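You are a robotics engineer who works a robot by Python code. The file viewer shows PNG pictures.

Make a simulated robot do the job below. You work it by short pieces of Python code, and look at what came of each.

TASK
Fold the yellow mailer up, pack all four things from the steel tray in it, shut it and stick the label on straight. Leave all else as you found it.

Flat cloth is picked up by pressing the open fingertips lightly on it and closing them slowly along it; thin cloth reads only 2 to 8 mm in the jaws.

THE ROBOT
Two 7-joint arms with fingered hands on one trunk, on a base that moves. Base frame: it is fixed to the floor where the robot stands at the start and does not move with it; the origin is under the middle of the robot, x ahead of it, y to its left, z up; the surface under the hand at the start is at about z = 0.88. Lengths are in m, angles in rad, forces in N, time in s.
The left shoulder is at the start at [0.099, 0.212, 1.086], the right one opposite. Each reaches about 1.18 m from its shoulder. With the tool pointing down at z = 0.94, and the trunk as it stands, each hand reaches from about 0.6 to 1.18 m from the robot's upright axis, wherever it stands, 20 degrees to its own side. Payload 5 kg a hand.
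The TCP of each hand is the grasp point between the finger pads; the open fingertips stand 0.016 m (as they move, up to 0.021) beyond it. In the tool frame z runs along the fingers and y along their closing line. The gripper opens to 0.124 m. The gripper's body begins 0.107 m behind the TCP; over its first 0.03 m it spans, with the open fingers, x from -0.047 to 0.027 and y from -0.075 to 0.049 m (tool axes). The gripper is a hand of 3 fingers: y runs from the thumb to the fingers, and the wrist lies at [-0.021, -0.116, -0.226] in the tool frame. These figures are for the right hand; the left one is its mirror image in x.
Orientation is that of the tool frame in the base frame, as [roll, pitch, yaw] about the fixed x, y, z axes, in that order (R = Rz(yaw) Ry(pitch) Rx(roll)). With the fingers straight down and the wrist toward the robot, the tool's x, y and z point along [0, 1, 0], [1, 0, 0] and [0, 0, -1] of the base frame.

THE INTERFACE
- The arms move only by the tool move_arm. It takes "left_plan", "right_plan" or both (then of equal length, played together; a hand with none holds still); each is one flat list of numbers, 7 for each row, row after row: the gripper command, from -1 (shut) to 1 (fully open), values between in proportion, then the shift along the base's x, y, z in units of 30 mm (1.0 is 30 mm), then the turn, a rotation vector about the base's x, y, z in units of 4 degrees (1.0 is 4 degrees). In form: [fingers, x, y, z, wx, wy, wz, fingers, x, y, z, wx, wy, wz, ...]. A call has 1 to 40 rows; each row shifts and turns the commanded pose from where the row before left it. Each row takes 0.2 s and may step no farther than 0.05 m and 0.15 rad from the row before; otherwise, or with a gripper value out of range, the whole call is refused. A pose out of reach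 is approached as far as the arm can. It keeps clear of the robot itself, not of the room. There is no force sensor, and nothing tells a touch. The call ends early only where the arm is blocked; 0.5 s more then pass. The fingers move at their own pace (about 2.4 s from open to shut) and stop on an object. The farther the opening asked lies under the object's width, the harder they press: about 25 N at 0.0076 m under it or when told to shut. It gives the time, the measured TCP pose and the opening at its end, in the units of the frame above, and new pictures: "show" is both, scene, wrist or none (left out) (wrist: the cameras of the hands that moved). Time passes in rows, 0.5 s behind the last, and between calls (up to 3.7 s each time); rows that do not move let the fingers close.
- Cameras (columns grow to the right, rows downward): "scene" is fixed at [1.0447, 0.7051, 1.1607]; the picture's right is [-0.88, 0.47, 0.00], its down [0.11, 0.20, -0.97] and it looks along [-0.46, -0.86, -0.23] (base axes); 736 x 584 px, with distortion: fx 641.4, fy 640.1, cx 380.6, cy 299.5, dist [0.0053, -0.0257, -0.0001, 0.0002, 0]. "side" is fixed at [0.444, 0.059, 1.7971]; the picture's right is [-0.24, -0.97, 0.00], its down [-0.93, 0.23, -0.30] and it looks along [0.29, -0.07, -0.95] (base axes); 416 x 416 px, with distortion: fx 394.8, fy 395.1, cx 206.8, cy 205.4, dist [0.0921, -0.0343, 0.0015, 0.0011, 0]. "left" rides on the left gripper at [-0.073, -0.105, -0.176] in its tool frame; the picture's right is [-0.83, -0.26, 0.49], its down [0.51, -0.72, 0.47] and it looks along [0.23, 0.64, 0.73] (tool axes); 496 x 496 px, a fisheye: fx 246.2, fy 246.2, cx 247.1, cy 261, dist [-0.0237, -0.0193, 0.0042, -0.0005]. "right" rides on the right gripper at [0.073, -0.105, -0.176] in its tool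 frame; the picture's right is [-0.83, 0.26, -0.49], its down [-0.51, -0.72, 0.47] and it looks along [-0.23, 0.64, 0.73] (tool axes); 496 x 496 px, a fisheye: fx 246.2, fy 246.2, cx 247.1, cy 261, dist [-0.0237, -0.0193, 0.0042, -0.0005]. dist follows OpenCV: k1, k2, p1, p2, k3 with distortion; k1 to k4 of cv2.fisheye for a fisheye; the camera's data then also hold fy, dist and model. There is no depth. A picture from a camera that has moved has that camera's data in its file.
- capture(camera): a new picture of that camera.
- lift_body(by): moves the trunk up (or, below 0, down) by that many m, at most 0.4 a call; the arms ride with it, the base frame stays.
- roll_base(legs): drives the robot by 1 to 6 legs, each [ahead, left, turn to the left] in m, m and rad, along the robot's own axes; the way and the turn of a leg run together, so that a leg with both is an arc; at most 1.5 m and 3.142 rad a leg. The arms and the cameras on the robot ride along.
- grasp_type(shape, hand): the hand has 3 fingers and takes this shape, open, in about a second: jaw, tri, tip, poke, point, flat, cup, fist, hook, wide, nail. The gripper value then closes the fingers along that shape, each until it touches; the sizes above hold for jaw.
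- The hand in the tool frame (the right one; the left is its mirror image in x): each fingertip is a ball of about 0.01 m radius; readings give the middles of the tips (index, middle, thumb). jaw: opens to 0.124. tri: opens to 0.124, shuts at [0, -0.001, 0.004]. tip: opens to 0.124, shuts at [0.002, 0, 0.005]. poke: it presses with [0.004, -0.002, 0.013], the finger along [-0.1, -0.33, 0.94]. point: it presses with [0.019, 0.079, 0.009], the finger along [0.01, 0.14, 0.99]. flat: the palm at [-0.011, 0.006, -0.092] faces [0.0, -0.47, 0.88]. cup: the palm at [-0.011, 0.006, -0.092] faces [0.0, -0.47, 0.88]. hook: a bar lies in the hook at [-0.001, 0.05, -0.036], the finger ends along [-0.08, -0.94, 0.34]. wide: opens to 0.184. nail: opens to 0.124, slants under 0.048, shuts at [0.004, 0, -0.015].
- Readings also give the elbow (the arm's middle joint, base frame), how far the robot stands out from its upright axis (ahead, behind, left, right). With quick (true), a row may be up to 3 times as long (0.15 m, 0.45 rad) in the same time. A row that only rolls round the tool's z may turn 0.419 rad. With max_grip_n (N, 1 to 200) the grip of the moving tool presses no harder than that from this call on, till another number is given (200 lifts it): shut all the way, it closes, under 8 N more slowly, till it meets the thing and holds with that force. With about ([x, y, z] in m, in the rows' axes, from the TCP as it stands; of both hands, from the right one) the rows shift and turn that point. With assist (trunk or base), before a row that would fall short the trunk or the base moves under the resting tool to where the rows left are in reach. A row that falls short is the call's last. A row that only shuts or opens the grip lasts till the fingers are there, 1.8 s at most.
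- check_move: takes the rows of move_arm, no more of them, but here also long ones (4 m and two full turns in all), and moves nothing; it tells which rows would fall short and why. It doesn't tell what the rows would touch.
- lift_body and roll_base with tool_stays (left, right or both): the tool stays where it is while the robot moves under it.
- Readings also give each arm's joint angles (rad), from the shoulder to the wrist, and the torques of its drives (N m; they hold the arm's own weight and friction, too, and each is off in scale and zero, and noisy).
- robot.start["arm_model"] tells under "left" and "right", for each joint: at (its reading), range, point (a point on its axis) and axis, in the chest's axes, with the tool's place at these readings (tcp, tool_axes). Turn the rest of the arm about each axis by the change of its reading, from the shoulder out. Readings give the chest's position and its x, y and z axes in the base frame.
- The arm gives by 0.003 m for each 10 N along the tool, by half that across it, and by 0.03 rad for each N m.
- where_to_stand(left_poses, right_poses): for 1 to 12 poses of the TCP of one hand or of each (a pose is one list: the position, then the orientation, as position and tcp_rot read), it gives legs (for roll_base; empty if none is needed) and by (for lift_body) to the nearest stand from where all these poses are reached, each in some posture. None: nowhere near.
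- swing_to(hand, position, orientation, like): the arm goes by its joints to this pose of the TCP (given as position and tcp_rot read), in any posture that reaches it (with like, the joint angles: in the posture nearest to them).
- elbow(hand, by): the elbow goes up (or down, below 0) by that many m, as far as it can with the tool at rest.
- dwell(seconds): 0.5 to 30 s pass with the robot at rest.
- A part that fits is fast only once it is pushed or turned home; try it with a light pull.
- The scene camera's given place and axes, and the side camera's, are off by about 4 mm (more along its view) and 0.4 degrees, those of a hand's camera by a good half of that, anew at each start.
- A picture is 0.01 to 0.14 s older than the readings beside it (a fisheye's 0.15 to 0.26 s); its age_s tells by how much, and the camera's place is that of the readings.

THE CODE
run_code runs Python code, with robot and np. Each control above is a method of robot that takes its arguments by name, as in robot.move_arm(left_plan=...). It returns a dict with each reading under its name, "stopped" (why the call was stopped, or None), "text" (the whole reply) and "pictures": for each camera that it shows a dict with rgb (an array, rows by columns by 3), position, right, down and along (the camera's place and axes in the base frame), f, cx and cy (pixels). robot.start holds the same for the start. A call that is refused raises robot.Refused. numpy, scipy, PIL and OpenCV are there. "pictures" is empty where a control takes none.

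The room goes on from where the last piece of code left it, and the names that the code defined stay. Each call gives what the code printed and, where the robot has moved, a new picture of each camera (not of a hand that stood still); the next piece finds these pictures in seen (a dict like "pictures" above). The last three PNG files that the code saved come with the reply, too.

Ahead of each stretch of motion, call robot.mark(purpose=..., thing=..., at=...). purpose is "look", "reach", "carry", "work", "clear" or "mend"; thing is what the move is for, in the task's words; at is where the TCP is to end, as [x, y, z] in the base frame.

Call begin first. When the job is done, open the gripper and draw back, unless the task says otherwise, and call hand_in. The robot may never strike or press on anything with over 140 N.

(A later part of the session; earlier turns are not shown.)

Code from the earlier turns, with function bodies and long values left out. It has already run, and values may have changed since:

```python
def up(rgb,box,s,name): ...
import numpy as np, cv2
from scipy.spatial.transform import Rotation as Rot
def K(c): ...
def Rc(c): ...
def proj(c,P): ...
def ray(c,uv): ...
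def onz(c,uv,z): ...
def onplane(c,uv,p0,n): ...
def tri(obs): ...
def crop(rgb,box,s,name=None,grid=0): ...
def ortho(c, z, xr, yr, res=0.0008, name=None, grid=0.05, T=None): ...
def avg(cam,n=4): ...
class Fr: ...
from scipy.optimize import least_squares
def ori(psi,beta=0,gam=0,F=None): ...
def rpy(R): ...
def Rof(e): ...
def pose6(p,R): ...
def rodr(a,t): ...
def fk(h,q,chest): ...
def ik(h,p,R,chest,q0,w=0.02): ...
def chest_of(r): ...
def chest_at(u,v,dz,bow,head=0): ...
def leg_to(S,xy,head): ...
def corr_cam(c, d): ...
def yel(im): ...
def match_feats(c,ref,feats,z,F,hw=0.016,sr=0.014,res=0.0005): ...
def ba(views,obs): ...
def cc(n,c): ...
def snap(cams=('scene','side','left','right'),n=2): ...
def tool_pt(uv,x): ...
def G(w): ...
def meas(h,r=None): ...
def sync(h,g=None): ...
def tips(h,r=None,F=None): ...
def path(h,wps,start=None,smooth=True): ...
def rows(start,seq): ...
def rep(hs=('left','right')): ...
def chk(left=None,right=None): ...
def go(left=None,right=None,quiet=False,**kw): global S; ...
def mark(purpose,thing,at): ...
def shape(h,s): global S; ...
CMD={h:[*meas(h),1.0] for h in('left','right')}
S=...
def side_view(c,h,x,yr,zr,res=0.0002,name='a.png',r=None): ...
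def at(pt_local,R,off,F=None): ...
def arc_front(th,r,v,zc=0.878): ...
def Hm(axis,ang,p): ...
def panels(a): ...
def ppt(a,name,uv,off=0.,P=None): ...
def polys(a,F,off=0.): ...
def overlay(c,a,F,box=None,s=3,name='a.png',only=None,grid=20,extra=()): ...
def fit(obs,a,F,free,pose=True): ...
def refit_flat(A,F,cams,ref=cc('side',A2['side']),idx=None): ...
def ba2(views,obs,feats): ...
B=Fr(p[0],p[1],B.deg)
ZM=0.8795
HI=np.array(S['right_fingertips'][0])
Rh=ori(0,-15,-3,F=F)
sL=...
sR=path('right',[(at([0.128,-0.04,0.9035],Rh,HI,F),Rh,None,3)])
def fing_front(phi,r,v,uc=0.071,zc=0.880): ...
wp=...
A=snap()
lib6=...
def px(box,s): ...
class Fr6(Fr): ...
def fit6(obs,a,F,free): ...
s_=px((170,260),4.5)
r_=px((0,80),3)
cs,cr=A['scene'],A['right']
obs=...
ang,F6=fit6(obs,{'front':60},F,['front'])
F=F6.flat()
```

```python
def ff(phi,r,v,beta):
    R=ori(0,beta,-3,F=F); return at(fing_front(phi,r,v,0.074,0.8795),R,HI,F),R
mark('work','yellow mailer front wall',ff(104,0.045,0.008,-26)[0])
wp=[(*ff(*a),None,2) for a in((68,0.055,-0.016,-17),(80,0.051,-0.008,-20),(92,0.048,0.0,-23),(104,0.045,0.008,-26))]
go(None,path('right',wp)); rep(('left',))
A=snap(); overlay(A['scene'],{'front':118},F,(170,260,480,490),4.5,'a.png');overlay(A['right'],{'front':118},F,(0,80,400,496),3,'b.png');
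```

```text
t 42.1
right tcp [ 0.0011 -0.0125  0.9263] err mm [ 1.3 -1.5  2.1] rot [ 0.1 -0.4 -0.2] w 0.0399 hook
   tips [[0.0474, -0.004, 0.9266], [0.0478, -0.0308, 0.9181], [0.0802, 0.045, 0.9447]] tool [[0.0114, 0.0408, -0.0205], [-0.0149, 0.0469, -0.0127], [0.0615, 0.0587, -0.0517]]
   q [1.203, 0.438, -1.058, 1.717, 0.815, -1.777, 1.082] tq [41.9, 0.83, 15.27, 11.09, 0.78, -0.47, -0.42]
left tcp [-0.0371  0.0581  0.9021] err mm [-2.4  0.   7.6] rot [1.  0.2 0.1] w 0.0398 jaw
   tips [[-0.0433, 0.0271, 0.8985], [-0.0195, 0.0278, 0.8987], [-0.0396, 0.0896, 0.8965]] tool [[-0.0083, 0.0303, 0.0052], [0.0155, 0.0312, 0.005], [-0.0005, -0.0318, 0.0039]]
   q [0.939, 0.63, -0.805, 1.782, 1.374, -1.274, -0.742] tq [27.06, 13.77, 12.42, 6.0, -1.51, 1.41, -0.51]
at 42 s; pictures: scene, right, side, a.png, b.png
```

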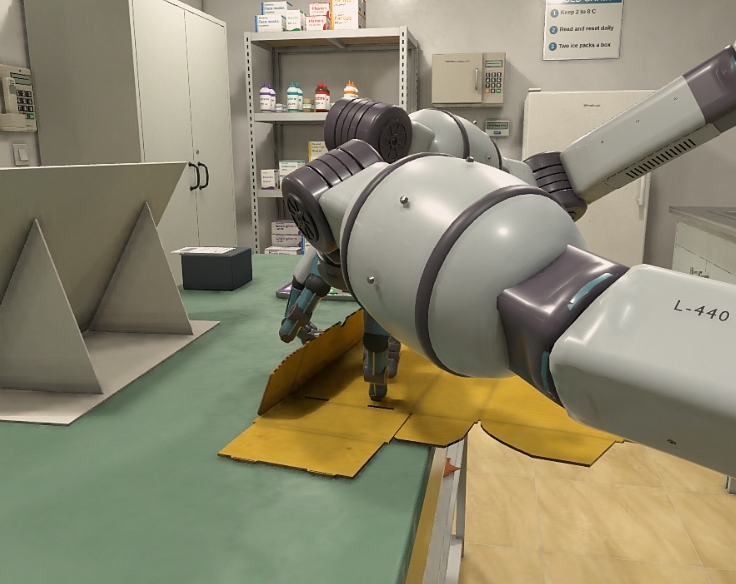

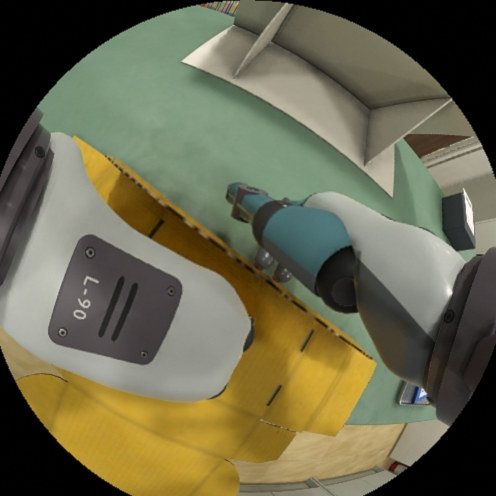

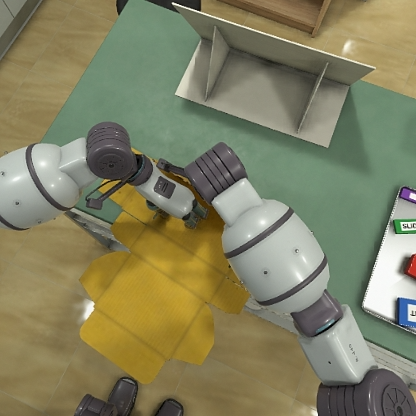

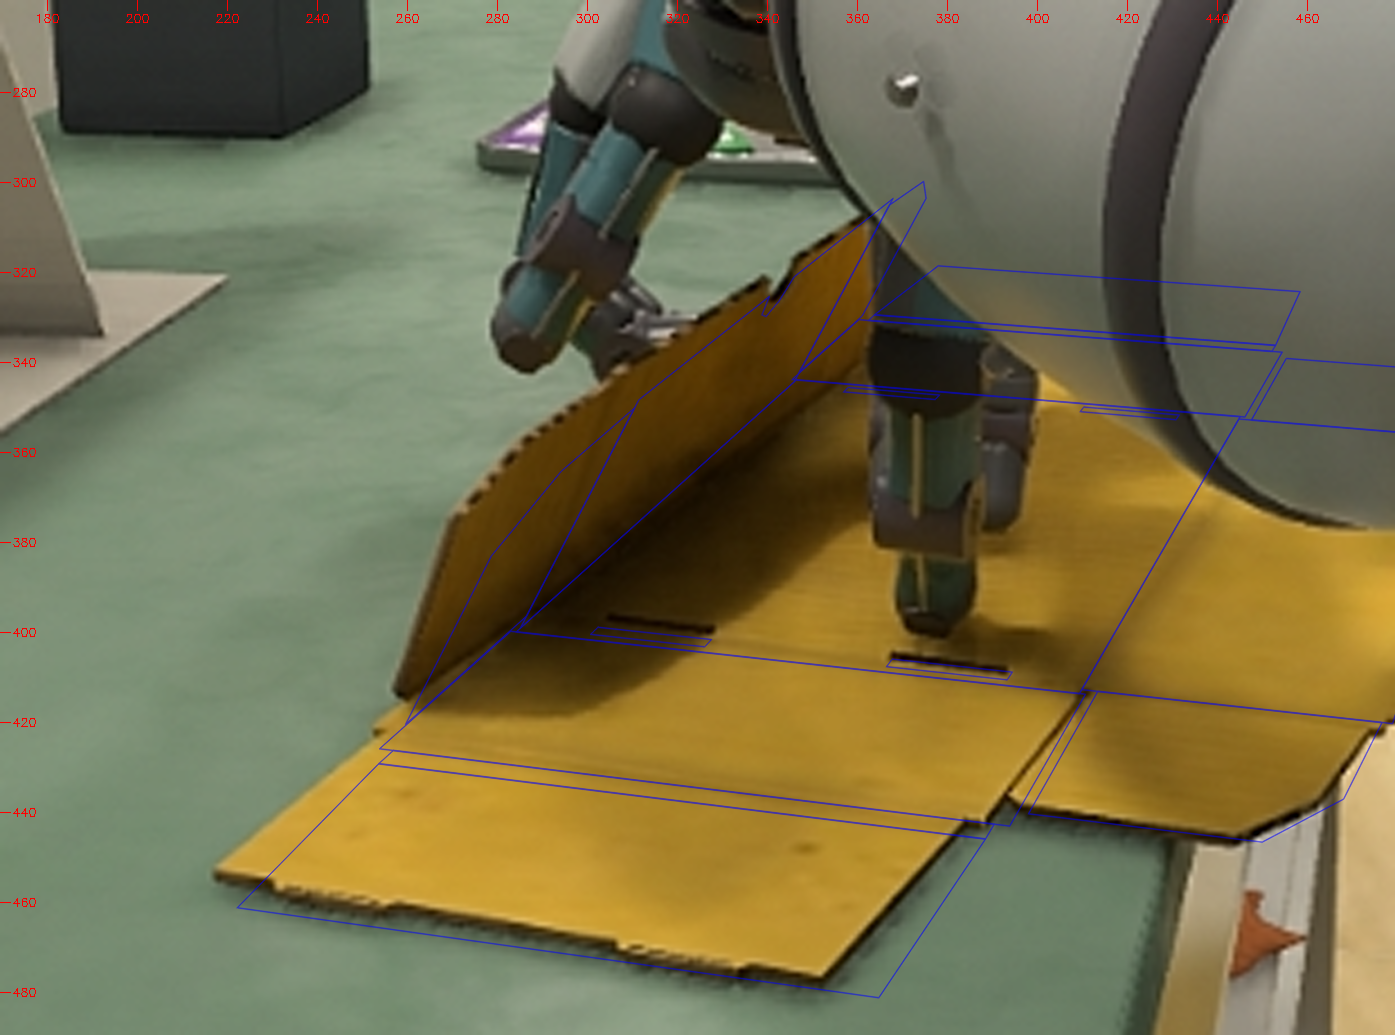

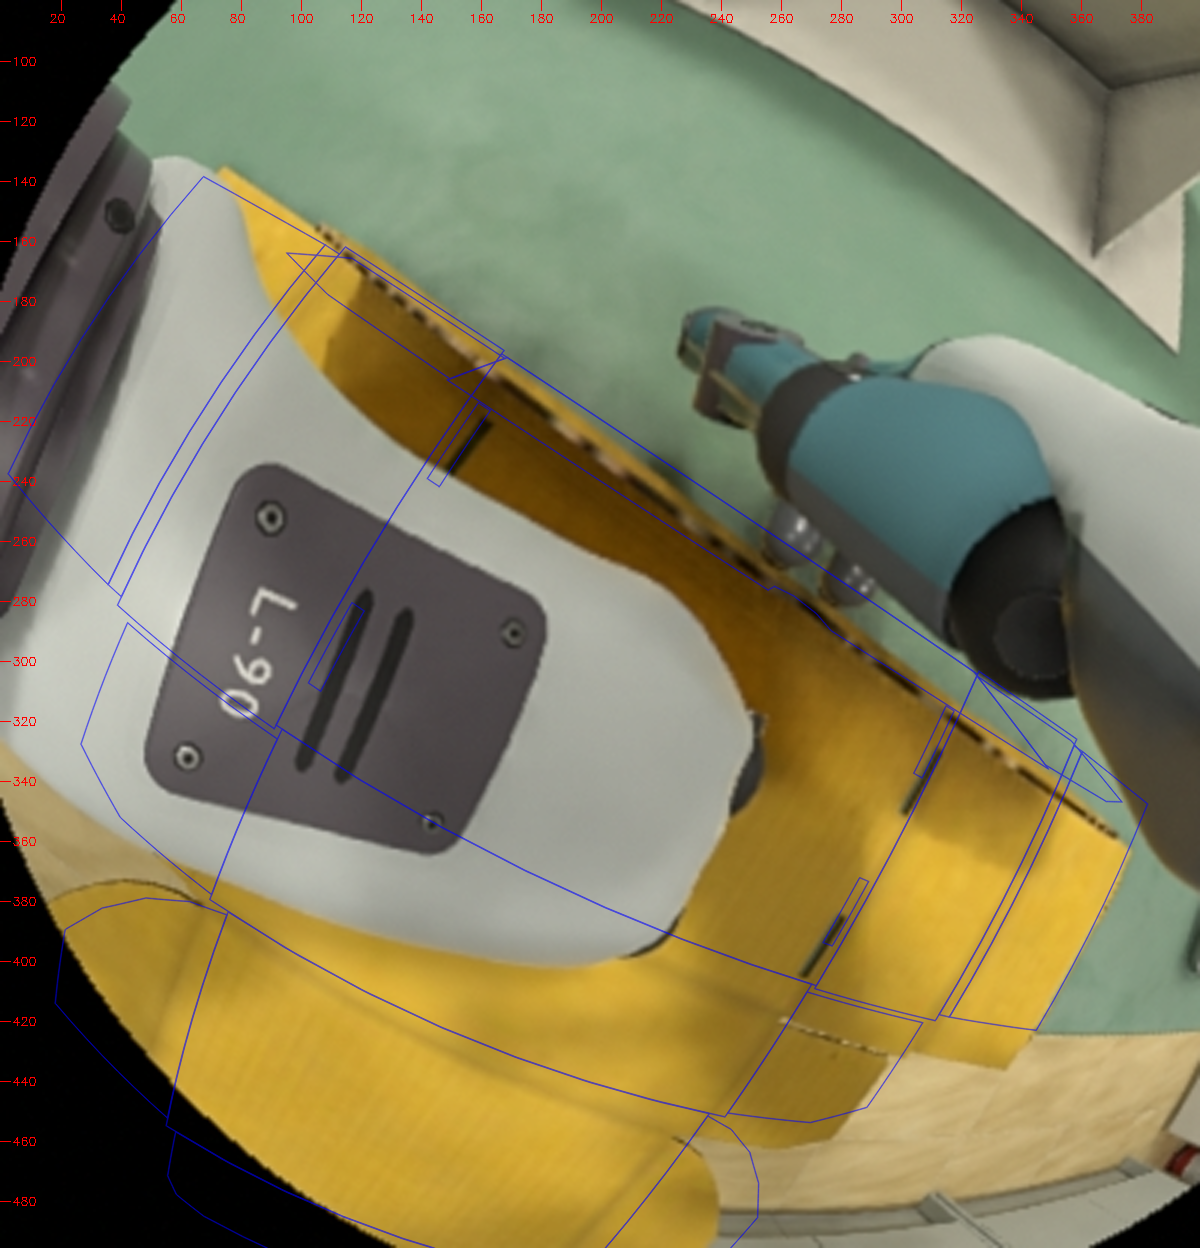

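```python
F=Fr(*B([-0.021,-0.002,0])[:2],B.deg-7.3)
LT=np.array([0,-0.031,0.003])
pT=CMD['left'][0]+CMD['left'][1]@LT; Rl=ori(-86.3,-2)
mark('work','yellow mailer front wall',ff(55,0.058,0.0,-20)[0])
sL=path('left',[(pT-Rl@LT+[0,0,0.002],Rl,None,4)])
sR=path('right',[(*ff(*a),None,2) for a in((90,0.049,0.008,-25),(72,0.053,0.004,-22),(55,0.058,0.0,-20))])
go(sL,sR)
A=snap(); overlay(A['scene'],{'front':75},F,(170,260,480,490),4.5,'a.png');overlay(A['right'],{'front':75},F,(0,80,400,496),3,'b.png');
```

```text
t 44.0
left tcp [-0.0345  0.0562  0.8992] err mm [ 0.2 -1.5  5.9] rot [-0.5 -0.  -0.1] w 0.0397 jaw
   tips [[-0.0403, 0.0266, 0.8941], [-0.0171, 0.0262, 0.8934], [-0.037, 0.0872, 0.8957]] tool [[-0.0077, 0.0293, 0.0044], [0.0155, 0.0312, 0.005], [-0.0005, -0.031, 0.0043]]
   q [0.977, 0.613, -0.843, 1.78, 1.316, -1.323, -0.696] tq [28.34, 13.32, 10.6, 6.66, -1.05, 0.15, 0.05]
right tcp [ 0.0385 -0.0226  0.9236] err mm [0.4 0.5 0.4] rot [-0.1  0.1  0.1] w 0.0399 hook
   tips [[0.0859, -0.0149, 0.9266], [0.085, -0.0428, 0.9201], [0.1178, 0.032, 0.9487]] tool [[0.0126, 0.0422, -0.0194], [-0.0149, 0.0469, -0.0127], [0.0615, 0.0587, -0.0517]]
   q [1.213, 0.443, -1.065, 1.682, 0.73, -1.719, 1.086] tq [45.98, 2.4, 18.21, 9.05, -0.67, -0.23, -0.17]
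at 44 s; pictures: scene, right, left, side, a.png, b.png
```

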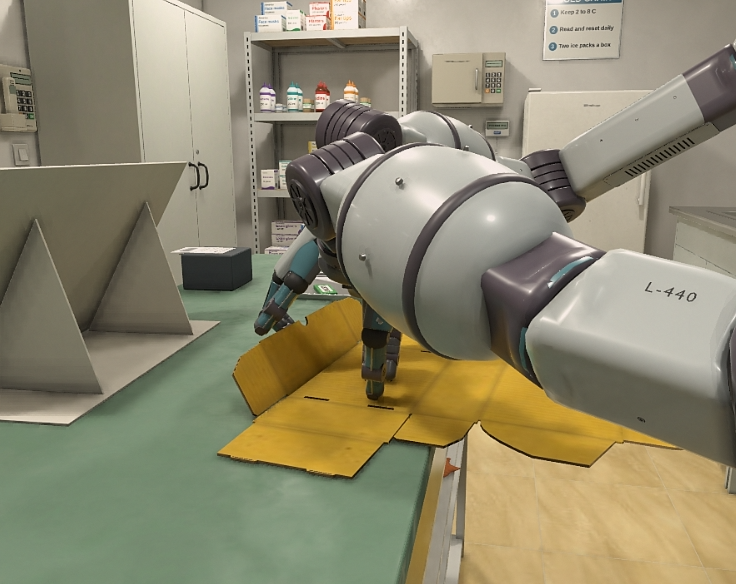

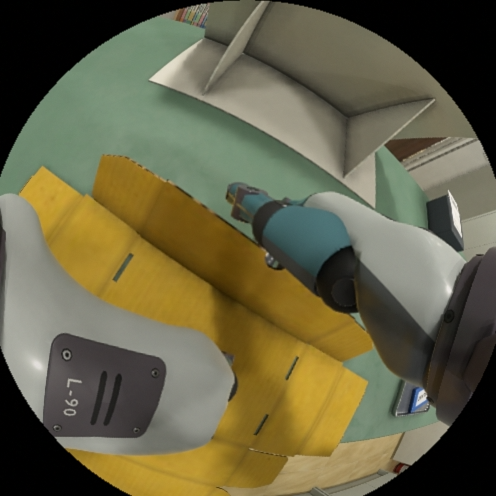

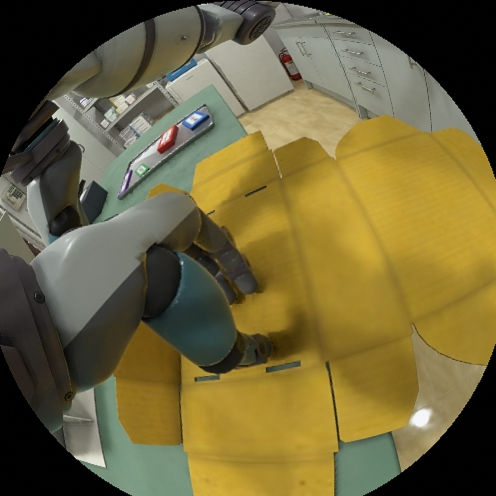

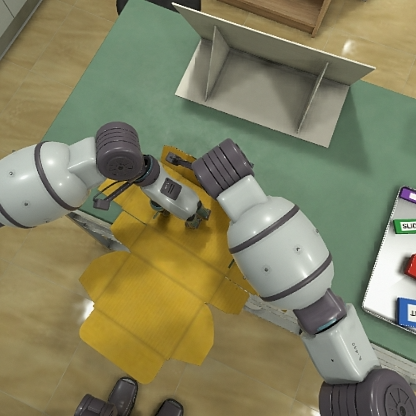

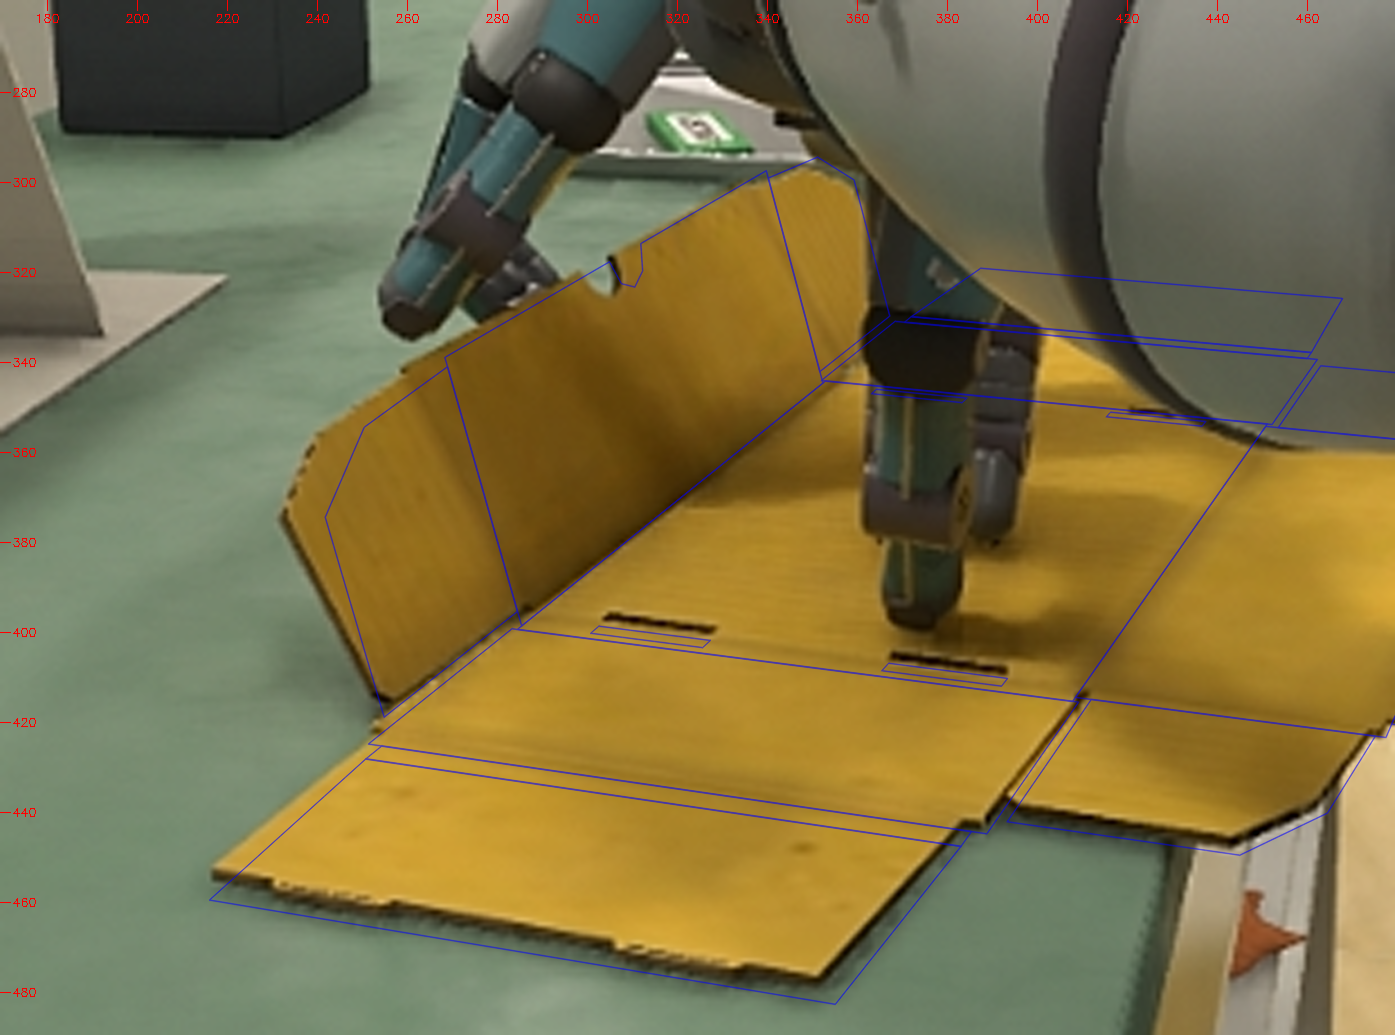

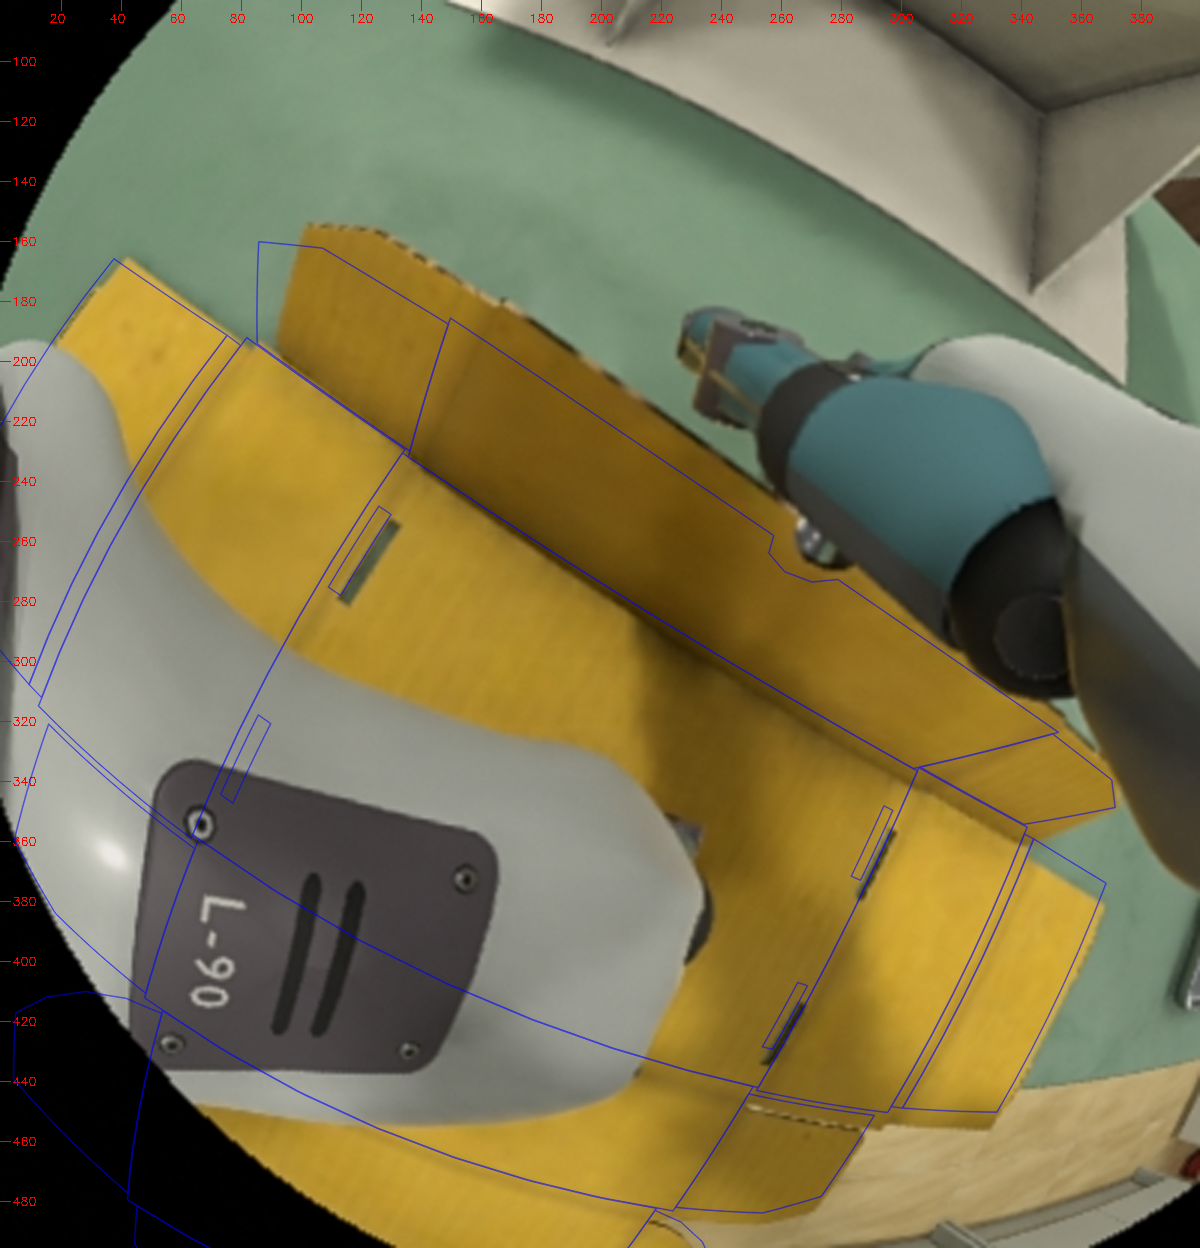

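```python
cs,cr=A['scene'],A['right']
obs=[(cs,'base',(0.0395,0.1075),s_(660,623)),(cs,'base',(-0.0395,0.1075),s_(948,662)),(cs,'iL',(0.0685,0.267),s_(213,874)),(cs,'iL',(-0.0695,0.267),s_(820,978)),(cs,'feL',(0.128,0.181),s_(283,515)),(cs,'feL',(0.078,0.181),s_(380,703)),(cs,'front',(0.147,0.111),s_(402,369)),(cs,'front',(0.147,-0.011),s_(612,257)),
(cr,'base',(0.0395,-0.1075),r_(877,864)),(cr,'base',(-0.0395,-0.1075),r_(783,1033)),(cr,'base',(0.0395,0.1075),r_(369,562)),(cr,'iR',(0.0685,-0.267),r_(1103,905)),(cr,'iR',(-0.0695,-0.267),r_(992,1130)),(cr,'iL',(0.0685,0.267),r_(127,257)),(cr,'feL',(0.128,0.181),r_(307,225)),(cr,'front',(0.147,0.111),r_(503,299))]
ang,F6=fit6(obs,{'front':60},F,['front']); F=F6.flat()
T=tips('right',F=F); print(T,tips('left',F=F))
th=np.radians(ang['front']); print('tip to wall plane',(T[:,0]-0.074)*np.sin(th)-(T[:,2]-F6.c[2])*np.cos(th))
```

```text
res [ 0.1  0.3  0.5 -0.4 -1.   0.9 -0.   0.2  1.2  0.5  1.7 -0.1 -0.1 -0.6 -0.3 -0.4 -0.8 -0.4  0.5  0.2  0.2 -0.7 -0.  -0.1 -0.4  0.  -0.4 -0.6 -0.5  0.1  1.2
 -0.5]
{'front': np.float64(61.4)} pose in B [-0.0253 -0.0053  0.8813] -8.92 roll,pitch [0.1718 0.9044]
[[ 0.1113  0.0077  0.9266]
 [ 0.1148 -0.02    0.9201]
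 [ 0.1355  0.059   0.9487]] [[-0.0198  0.0291  0.8941]
 [ 0.0033  0.0323  0.8934]
 [-0.0259  0.0895  0.8957]]
tip to wall plane [0.011  0.0172 0.0217]
at 44 s; pictures: none, as the robot has not moved
```

```python
HI=np.array([0.0122,0.0418,-0.0198])
mark('work','yellow mailer front wall',ff(33,0.062,0.042,-20)[0])
sR=path('right',[(*ff(*a),None,2) for a in((38,0.061,0.018,-20),(33,0.062,0.042,-20))])
go(None,sR)
A=snap(('scene','right')); overlay(A['scene'],{'front':55},F,(170,260,480,490),4.5,'a.png');overlay(A['right'],{'front':55},F,(0,80,400,496),3,'b.png');
```

```text
t 45.2
right tcp [0.0583 0.0108 0.9116] err mm [-0.1  0.1  2. ] rot [-0.1  0.1  0.3] w 0.0399 hook
   tips [[0.1052, 0.0167, 0.9149], [0.1042, -0.0105, 0.9082], [0.1388, 0.0635, 0.9368]] tool [[0.0118, 0.0416, -0.0194], [-0.0149, 0.0469, -0.0127], [0.0615, 0.0587, -0.0517]]
   q [1.225, 0.361, -1.077, 1.58, 0.696, -1.703, 1.098] tq [46.53, 2.07, 18.67, 11.56, -0.85, -0.21, -0.1]
at 45 s; pictures: scene, right, side, a.png, b.png
```

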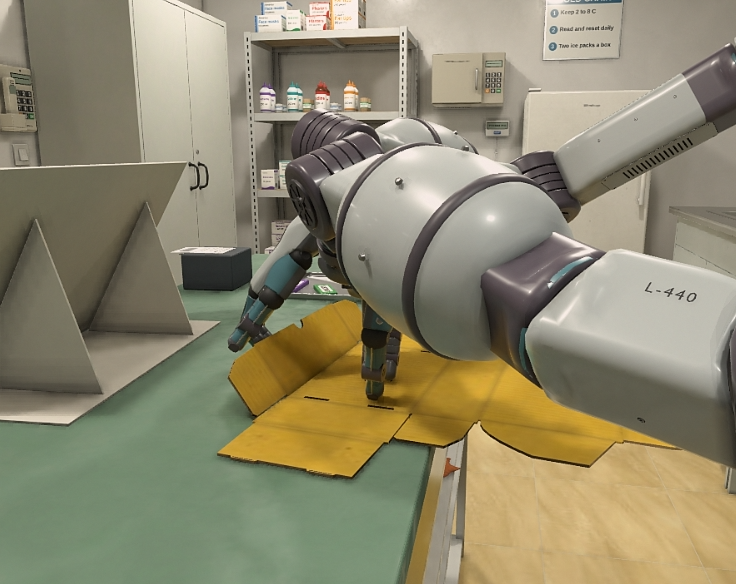

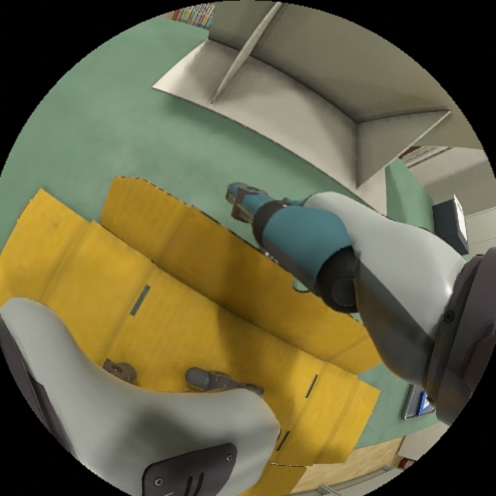

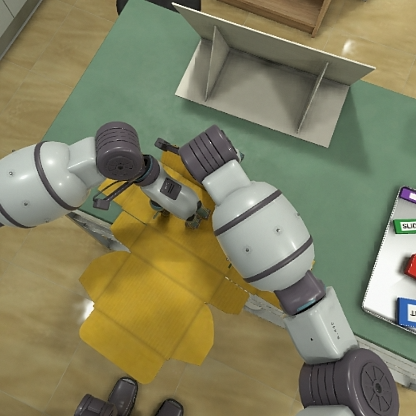

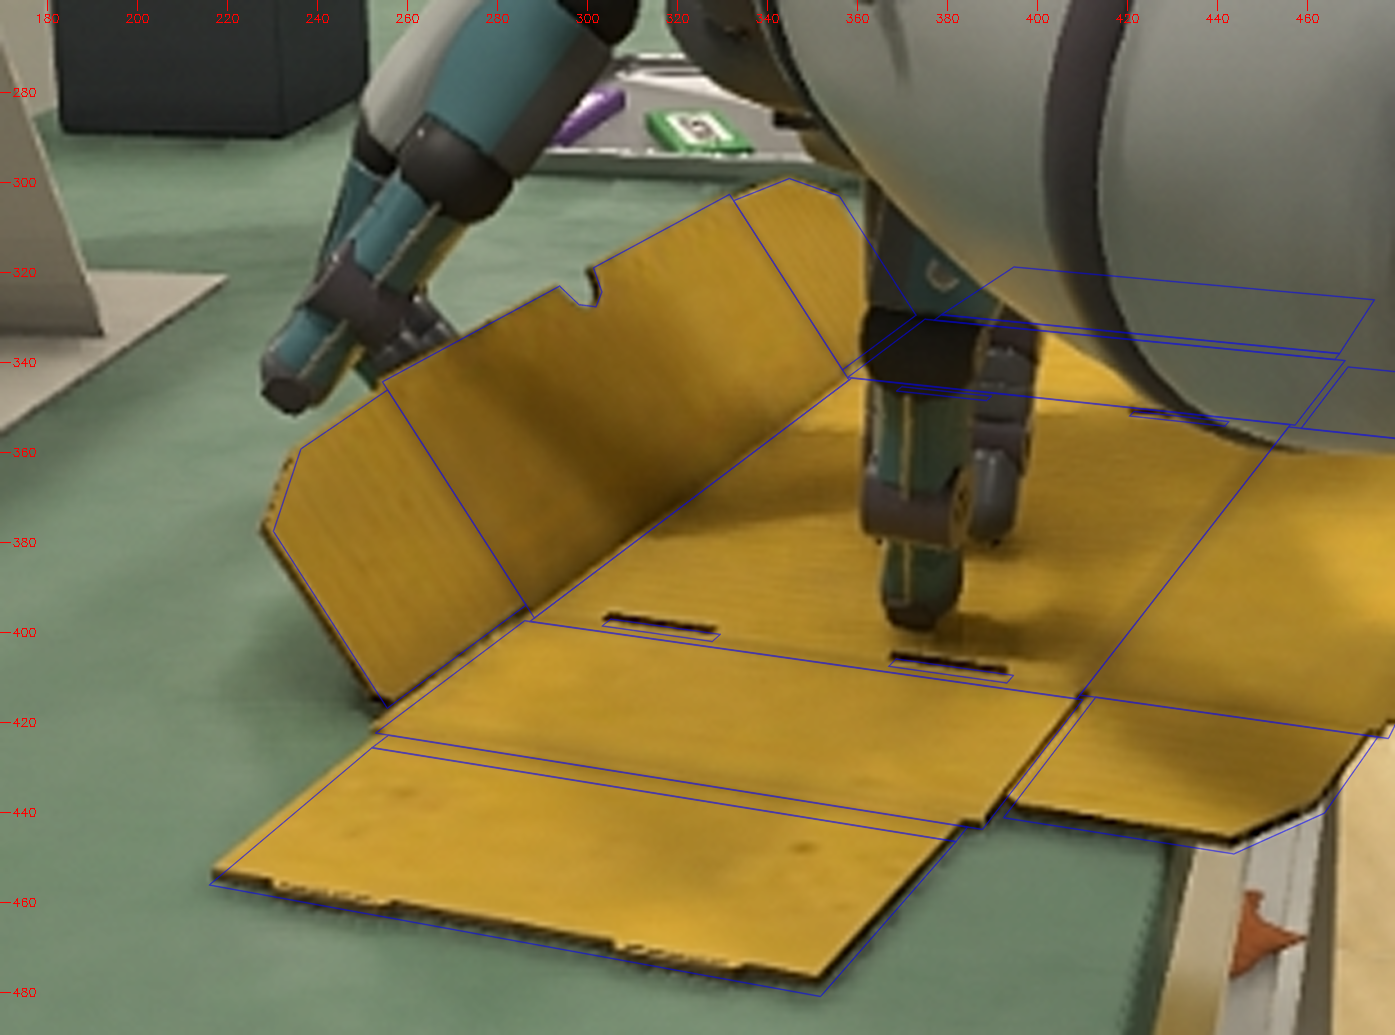

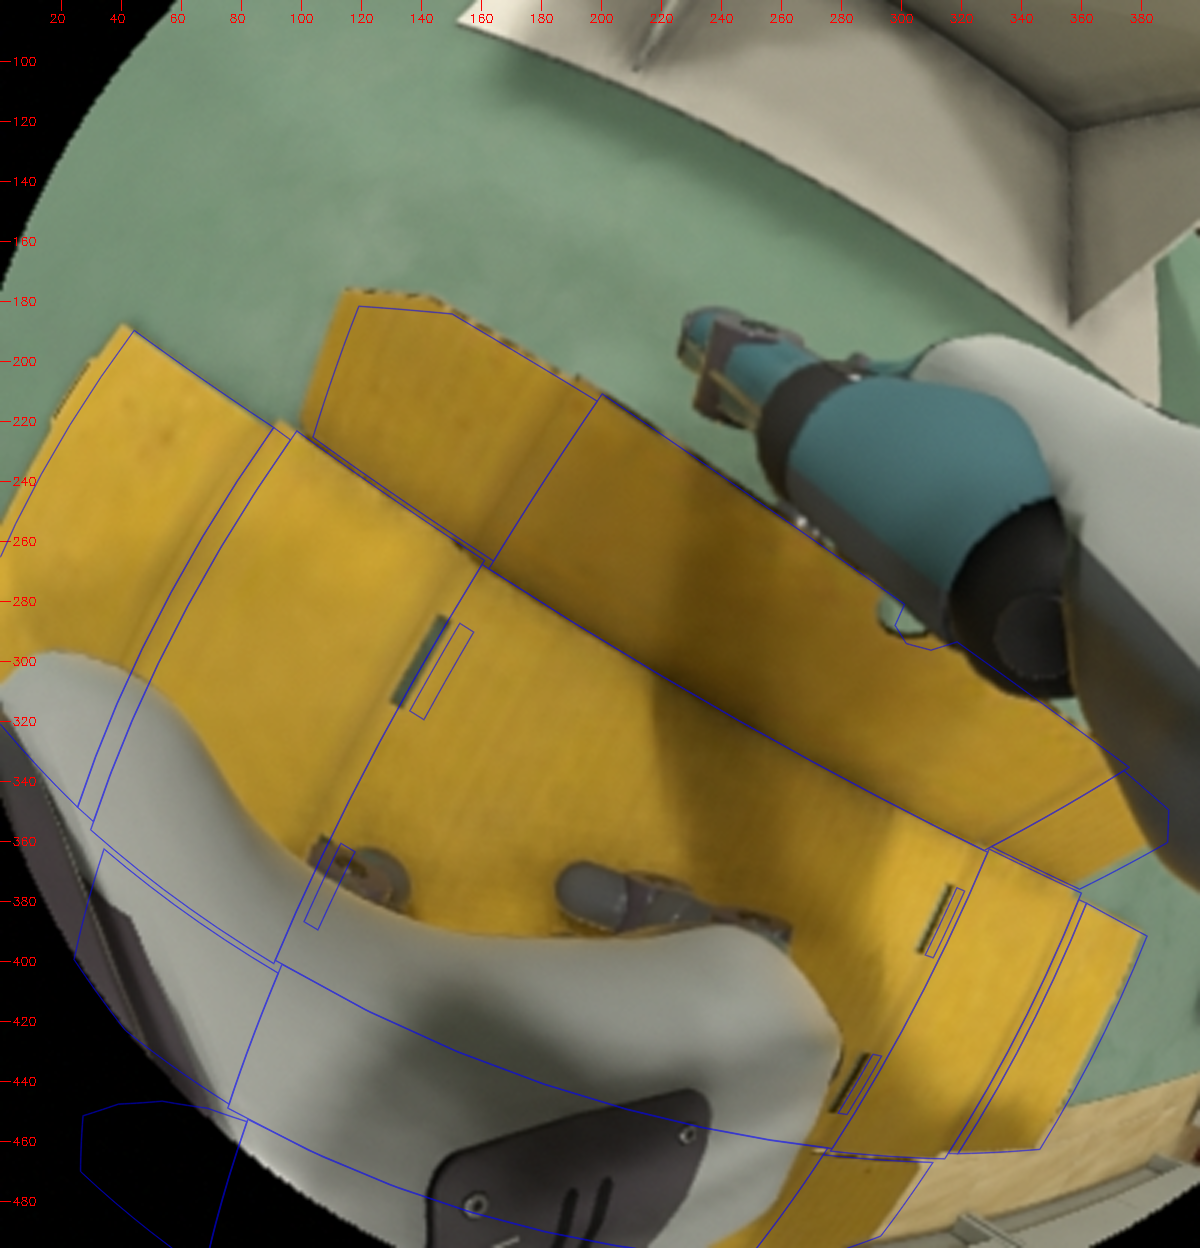

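```python
Rl=ori(-90,-2,15,F=F); LI=np.array([-0.008,0.0298,0.0048])
print(F.R.T@Rl@(LT-LI), F.R.T@Rl@(np.array([0.0155,0.0312,0.005])-LI))
Rl=ori(-90,0,15,F=F); print(F.R.T@Rl@(LT-LI))
mark('work','yellow mailer base',at([-0.05,0.025,0.888],Rl,LI,F))
pl=CMD['left'][0]
sL=path('left',[(pl+[0,0,0.014],None,None,2),(at([-0.048,0.025,0.901],Rl,LI,F),Rl,None,3),(at([-0.05,0.025,0.888],Rl,LI,F),Rl,None,3)])
go(sL,None)
mark('work','yellow mailer front wall',ff(125,0.048,0.03,-30)[0])
sR=path('right',[(*ff(*a),None,2) for a in((50,0.063,0.04,-20),(68,0.060,0.037,-22),(86,0.057,0.034,-24),(105,0.053,0.031,-27),(125,0.049,0.03,-30))])
chk(None,sR); go(None,sR); rep(('left',))
A=snap(); overlay(A['scene'],{'front':140},F,(170,260,480,490),4.5,'a.png');overlay(A['right'],{'front':140},F,(0,80,400,496),3,'b.png');
```

```text
[0.0073 0.0606 0.0059] [ 0.0228 -0.0016  0.0058]
[0.0073 0.0608 0.0038]
t 47.3
left tcp [-0.0597  0.0567  0.9025] err mm [0.1 1.  7.8] rot [-0.5 -0.2 -0. ] w 0.0398 jaw
   tips [[-0.0703, 0.0299, 0.8957], [-0.0485, 0.0233, 0.902], [-0.0542, 0.0871, 0.898]] tool [[-0.0079, 0.028, 0.0051], [0.0155, 0.0312, 0.005], [-0.0005, -0.031, 0.0043]]
   q [0.895, 0.693, -0.836, 1.937, 1.278, -1.194, -0.956] tq [22.81, 14.19, 9.76, 7.41, -0.24, -0.24, 0.15]
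check: every row is in reach
right fingertips at the last pose, as now bent (base frame): [[0.729, -0.003, 0.919], [0.71, -0.023, 0.912], [0.787, 0.01, 0.936]]
t 49.8
right tcp [-0.0182  0.0108  0.9258] err mm [ 4.3 -0.5  1.8] rot [ 0.2 -1.   0.1] w 0.0401 hook
   tips [[0.0287, 0.0169, 0.9223], [0.0276, -0.0102, 0.9138], [0.0655, 0.0627, 0.9401]] tool [[0.0122, 0.0415, -0.0196], [-0.0145, 0.0482, -0.0123], [0.0615, 0.0587, -0.0517]]
   q [1.223, 0.417, -1.096, 1.714, 0.881, -1.803, 1.197] tq [35.39, 1.51, 13.41, 11.06, 1.81, -1.43, -0.15]
left tcp [-0.0613  0.0559  0.9021] err mm [-1.5  0.3  7.4] rot [-0.7  0.3 -0.1] w 0.0396 jaw
   tips [[-0.0732, 0.0273, 0.8958], [-0.0501, 0.0225, 0.9016], [-0.0558, 0.0864, 0.8974]] tool [[-0.0087, 0.03, 0.0046], [0.0155, 0.0312, 0.005], [-0.0005, -0.031, 0.0043]]
   q [0.894, 0.695, -0.834, 1.936, 1.288, -1.194, -0.962] tq [23.43, 13.82, 9.53, 5.5, -1.12, 0.24, -0.01]
at 50 s; pictures: scene, right, left, side, a.png, b.png
```

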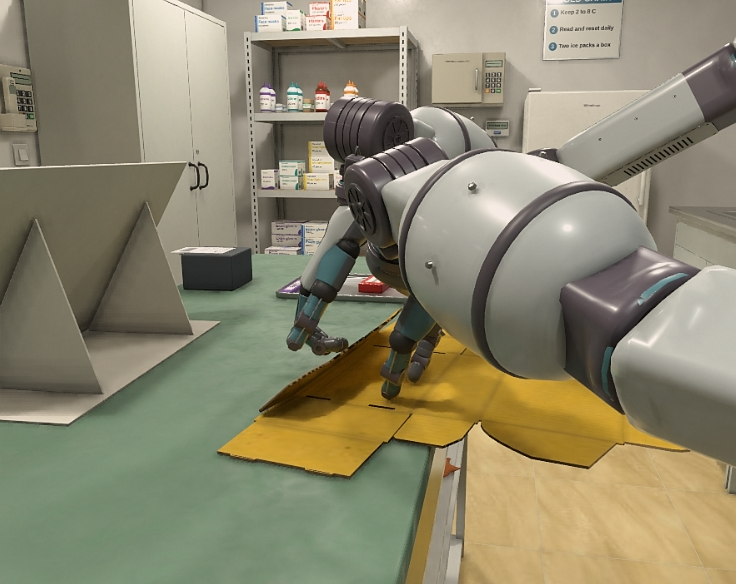

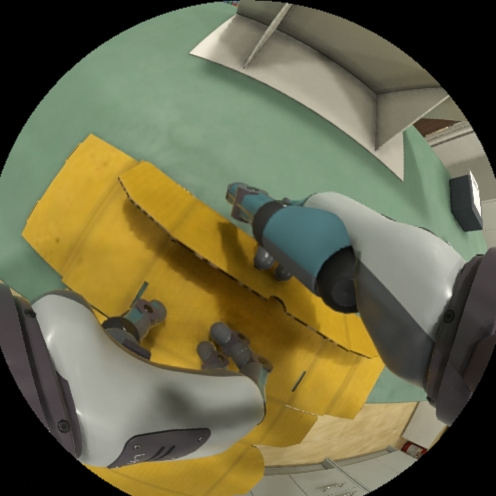

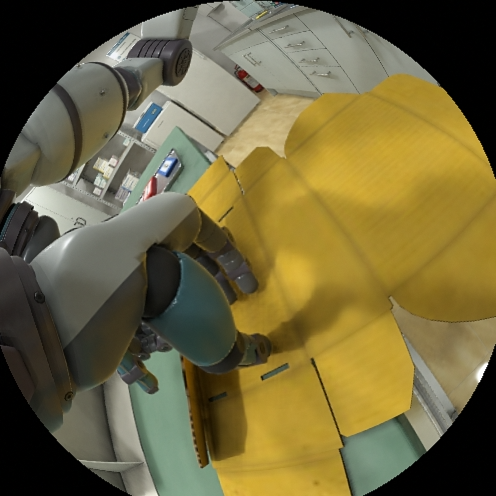

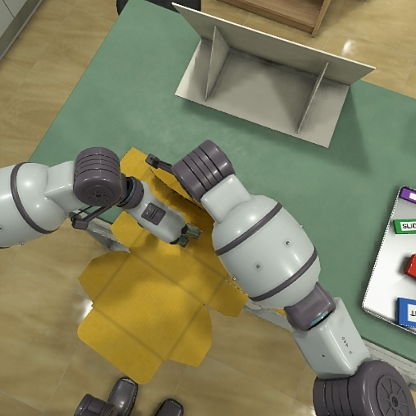

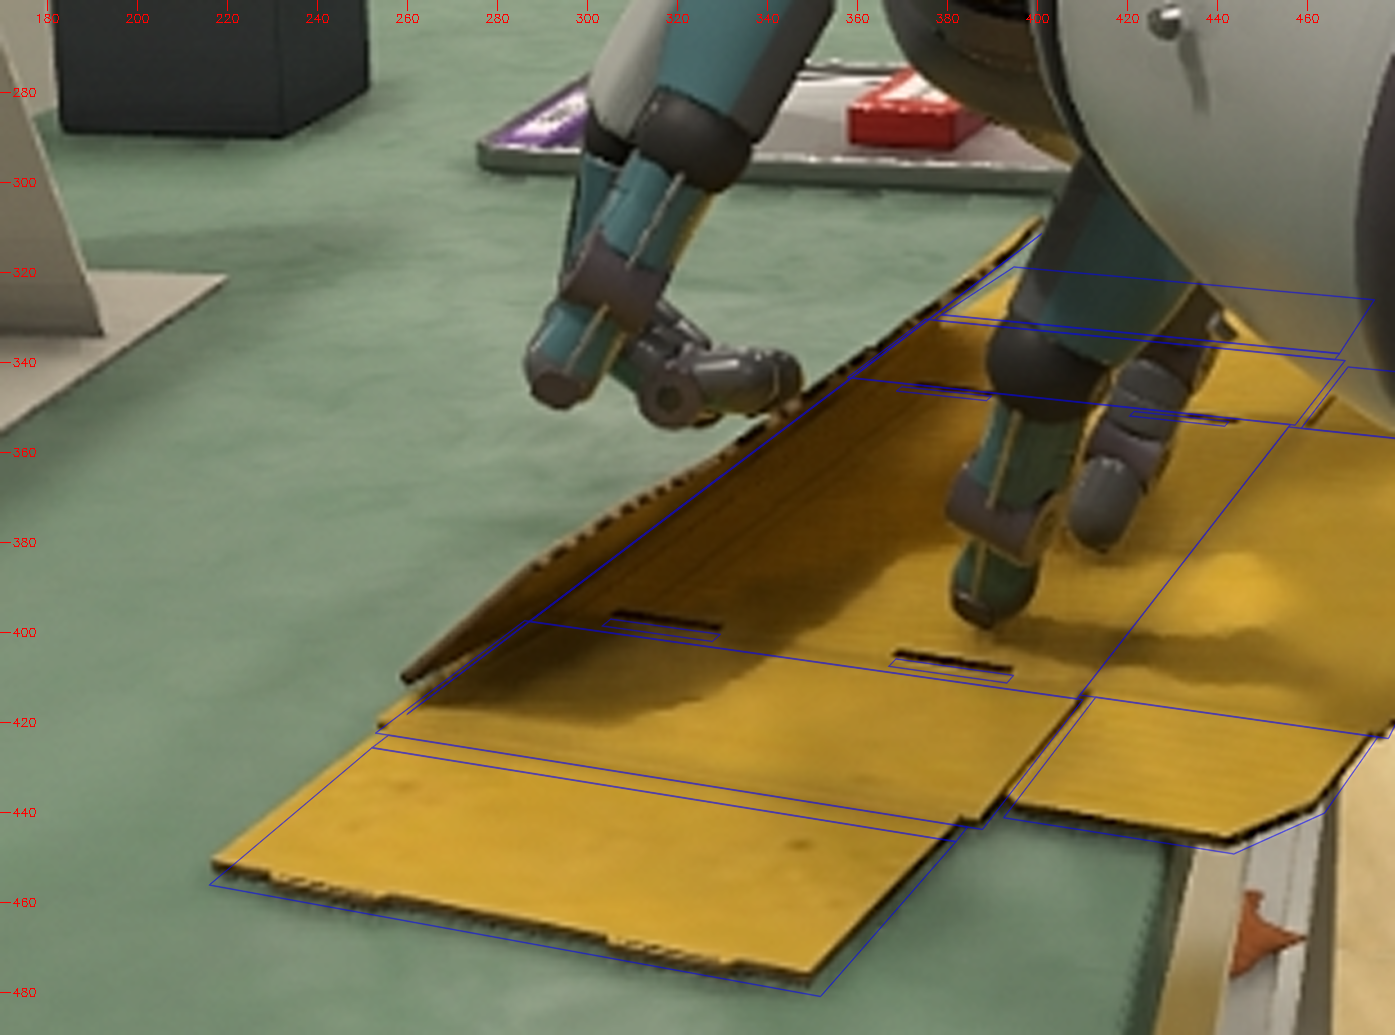

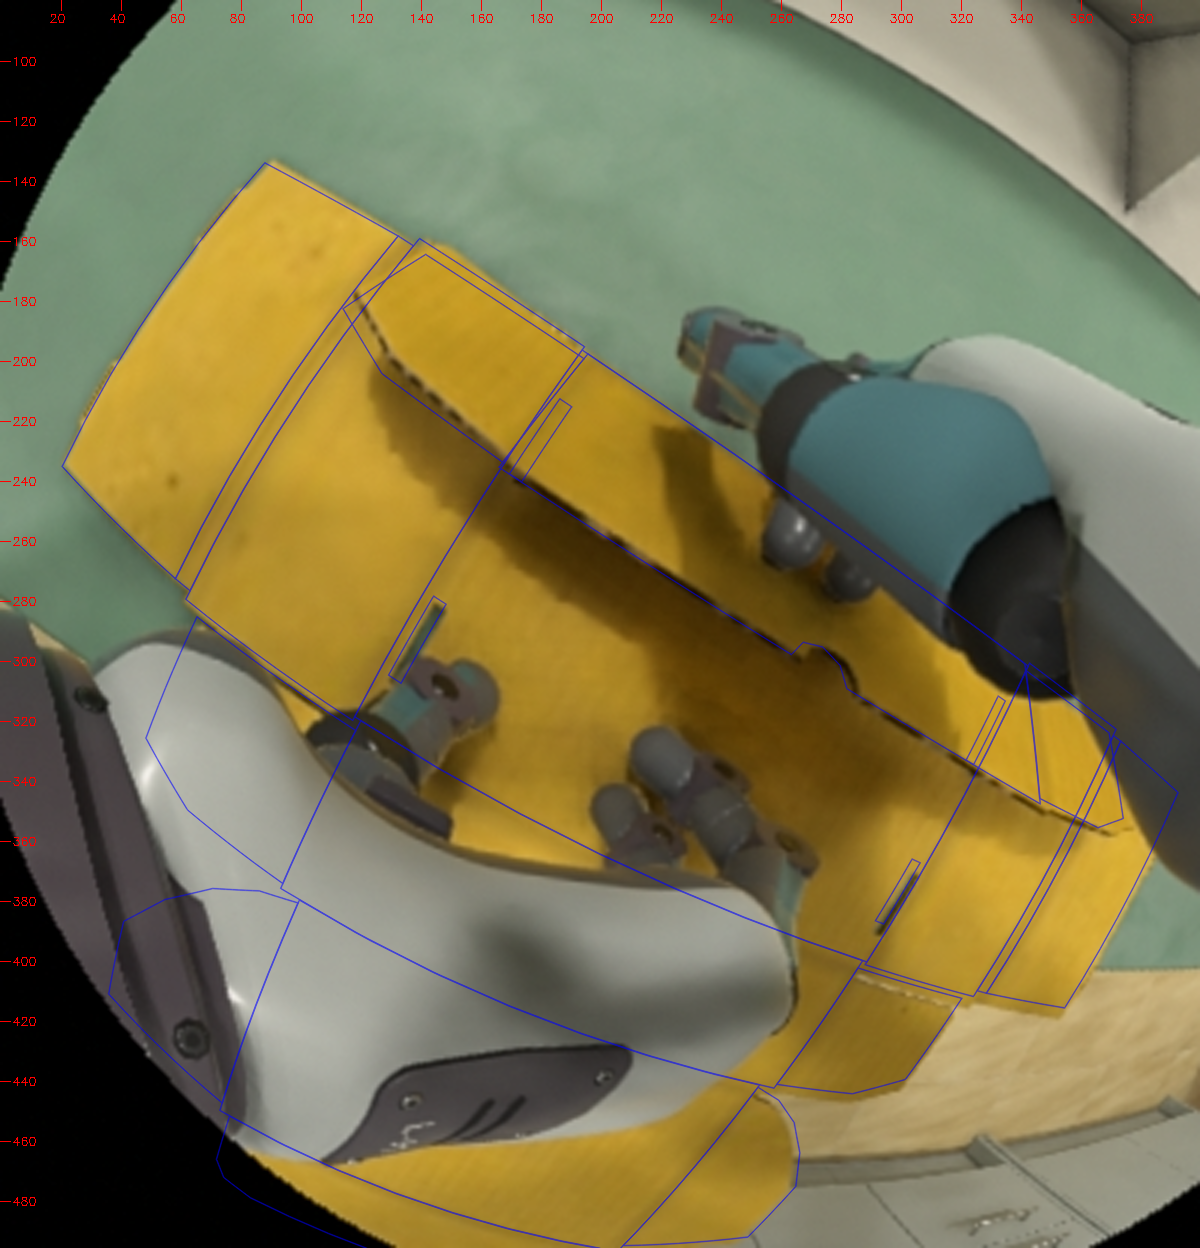

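```python
HM=np.array([-0.0147,0.0475,-0.0125])
def wall_front(th,s,n,v): 
    t=np.radians(th); return [0.073+s*np.cos(t)+n*np.sin(t),v,0.880+s*np.sin(t)-n*np.cos(t)]
print(tips('right',F=F))
def fm(th,s,n,v,beta):
    R=ori(0,beta,-3,F=F); return at(wall_front(th,s,n,v),R,HM,F),R
Rl=ori(-90,2,26,F=F)
sL=path('left',[(at([-0.05,0.025,0.889],Rl,LI,F),Rl,None,5)])
sR=path('right',[(*fm(*a),None,n) for a,n in(((152,0.043,0.0125,0.003,-26),3),((163,0.044,0.0125,0.003,-21),2),((173,0.045,0.0115,0.003,-18),3))])
sR+=[sR[-1]]*2
mark('work','yellow mailer front wall',sR[-1][0])
chk(sL,sR); go(sL,sR)
A=snap(('scene','right')); overlay(A['scene'],{'front':168},F,(170,260,480,490),4.5,'a.png');overlay(A['right'],{'front':168},F,(0,80,400,496),3,'b.png');
```

```text
[[0.0499 0.0303 0.9223]
 [0.053  0.0033 0.9138]
 [0.0791 0.0812 0.9401]]
check: every row is in reach
left fingertips at the last pose, as now bent (base frame): [[0.661, 0.065, 0.889], [0.676, 0.049, 0.9], [0.711, 0.101, 0.891]]
right fingertips at the last pose, as now bent (base frame): [[0.717, 0.011, 0.905], [0.7, -0.01, 0.898], [0.771, 0.027, 0.926]]
t 52.4
left tcp [-0.0631  0.0555  0.9025] err mm [-2.  -0.6  6.7] rot [-0.8 -0.1 -0.1] w 0.0408 jaw
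   tips [[-0.0723, 0.0252, 0.8953], [-0.0521, 0.0223, 0.9064], [-0.0568, 0.0856, 0.8969]] tool [[-0.0077, 0.031, 0.0059], [0.0155, 0.0312, 0.005], [-0.0005, -0.031, 0.0043]]
   q [0.796, 0.749, -0.805, 2.026, 1.185, -1.016, -1.028] tq [21.13, 16.16, 9.94, 7.31, -0.72, -0.23, 0.16]
right tcp [-0.0348  0.0128  0.9125] err mm [ 7.1 -1.8 13.5] rot [-0.6 -2.3 -0.4] w 0.0393 hook
   tips [[0.0118, 0.0185, 0.9195], [0.0104, -0.0086, 0.9143], [0.0443, 0.0649, 0.943]] tool [[0.0122, 0.0415, -0.0196], [-0.0145, 0.0458, -0.0139], [0.0615, 0.0587, -0.0517]]
   q [1.187, 0.456, -1.176, 1.88, 0.646, -1.77, 1.314] tq [17.77, -0.54, 1.98, 7.27, 5.01, -0.94, -0.23]
at 52 s; pictures: scene, right, left, side, a.png, b.png
```

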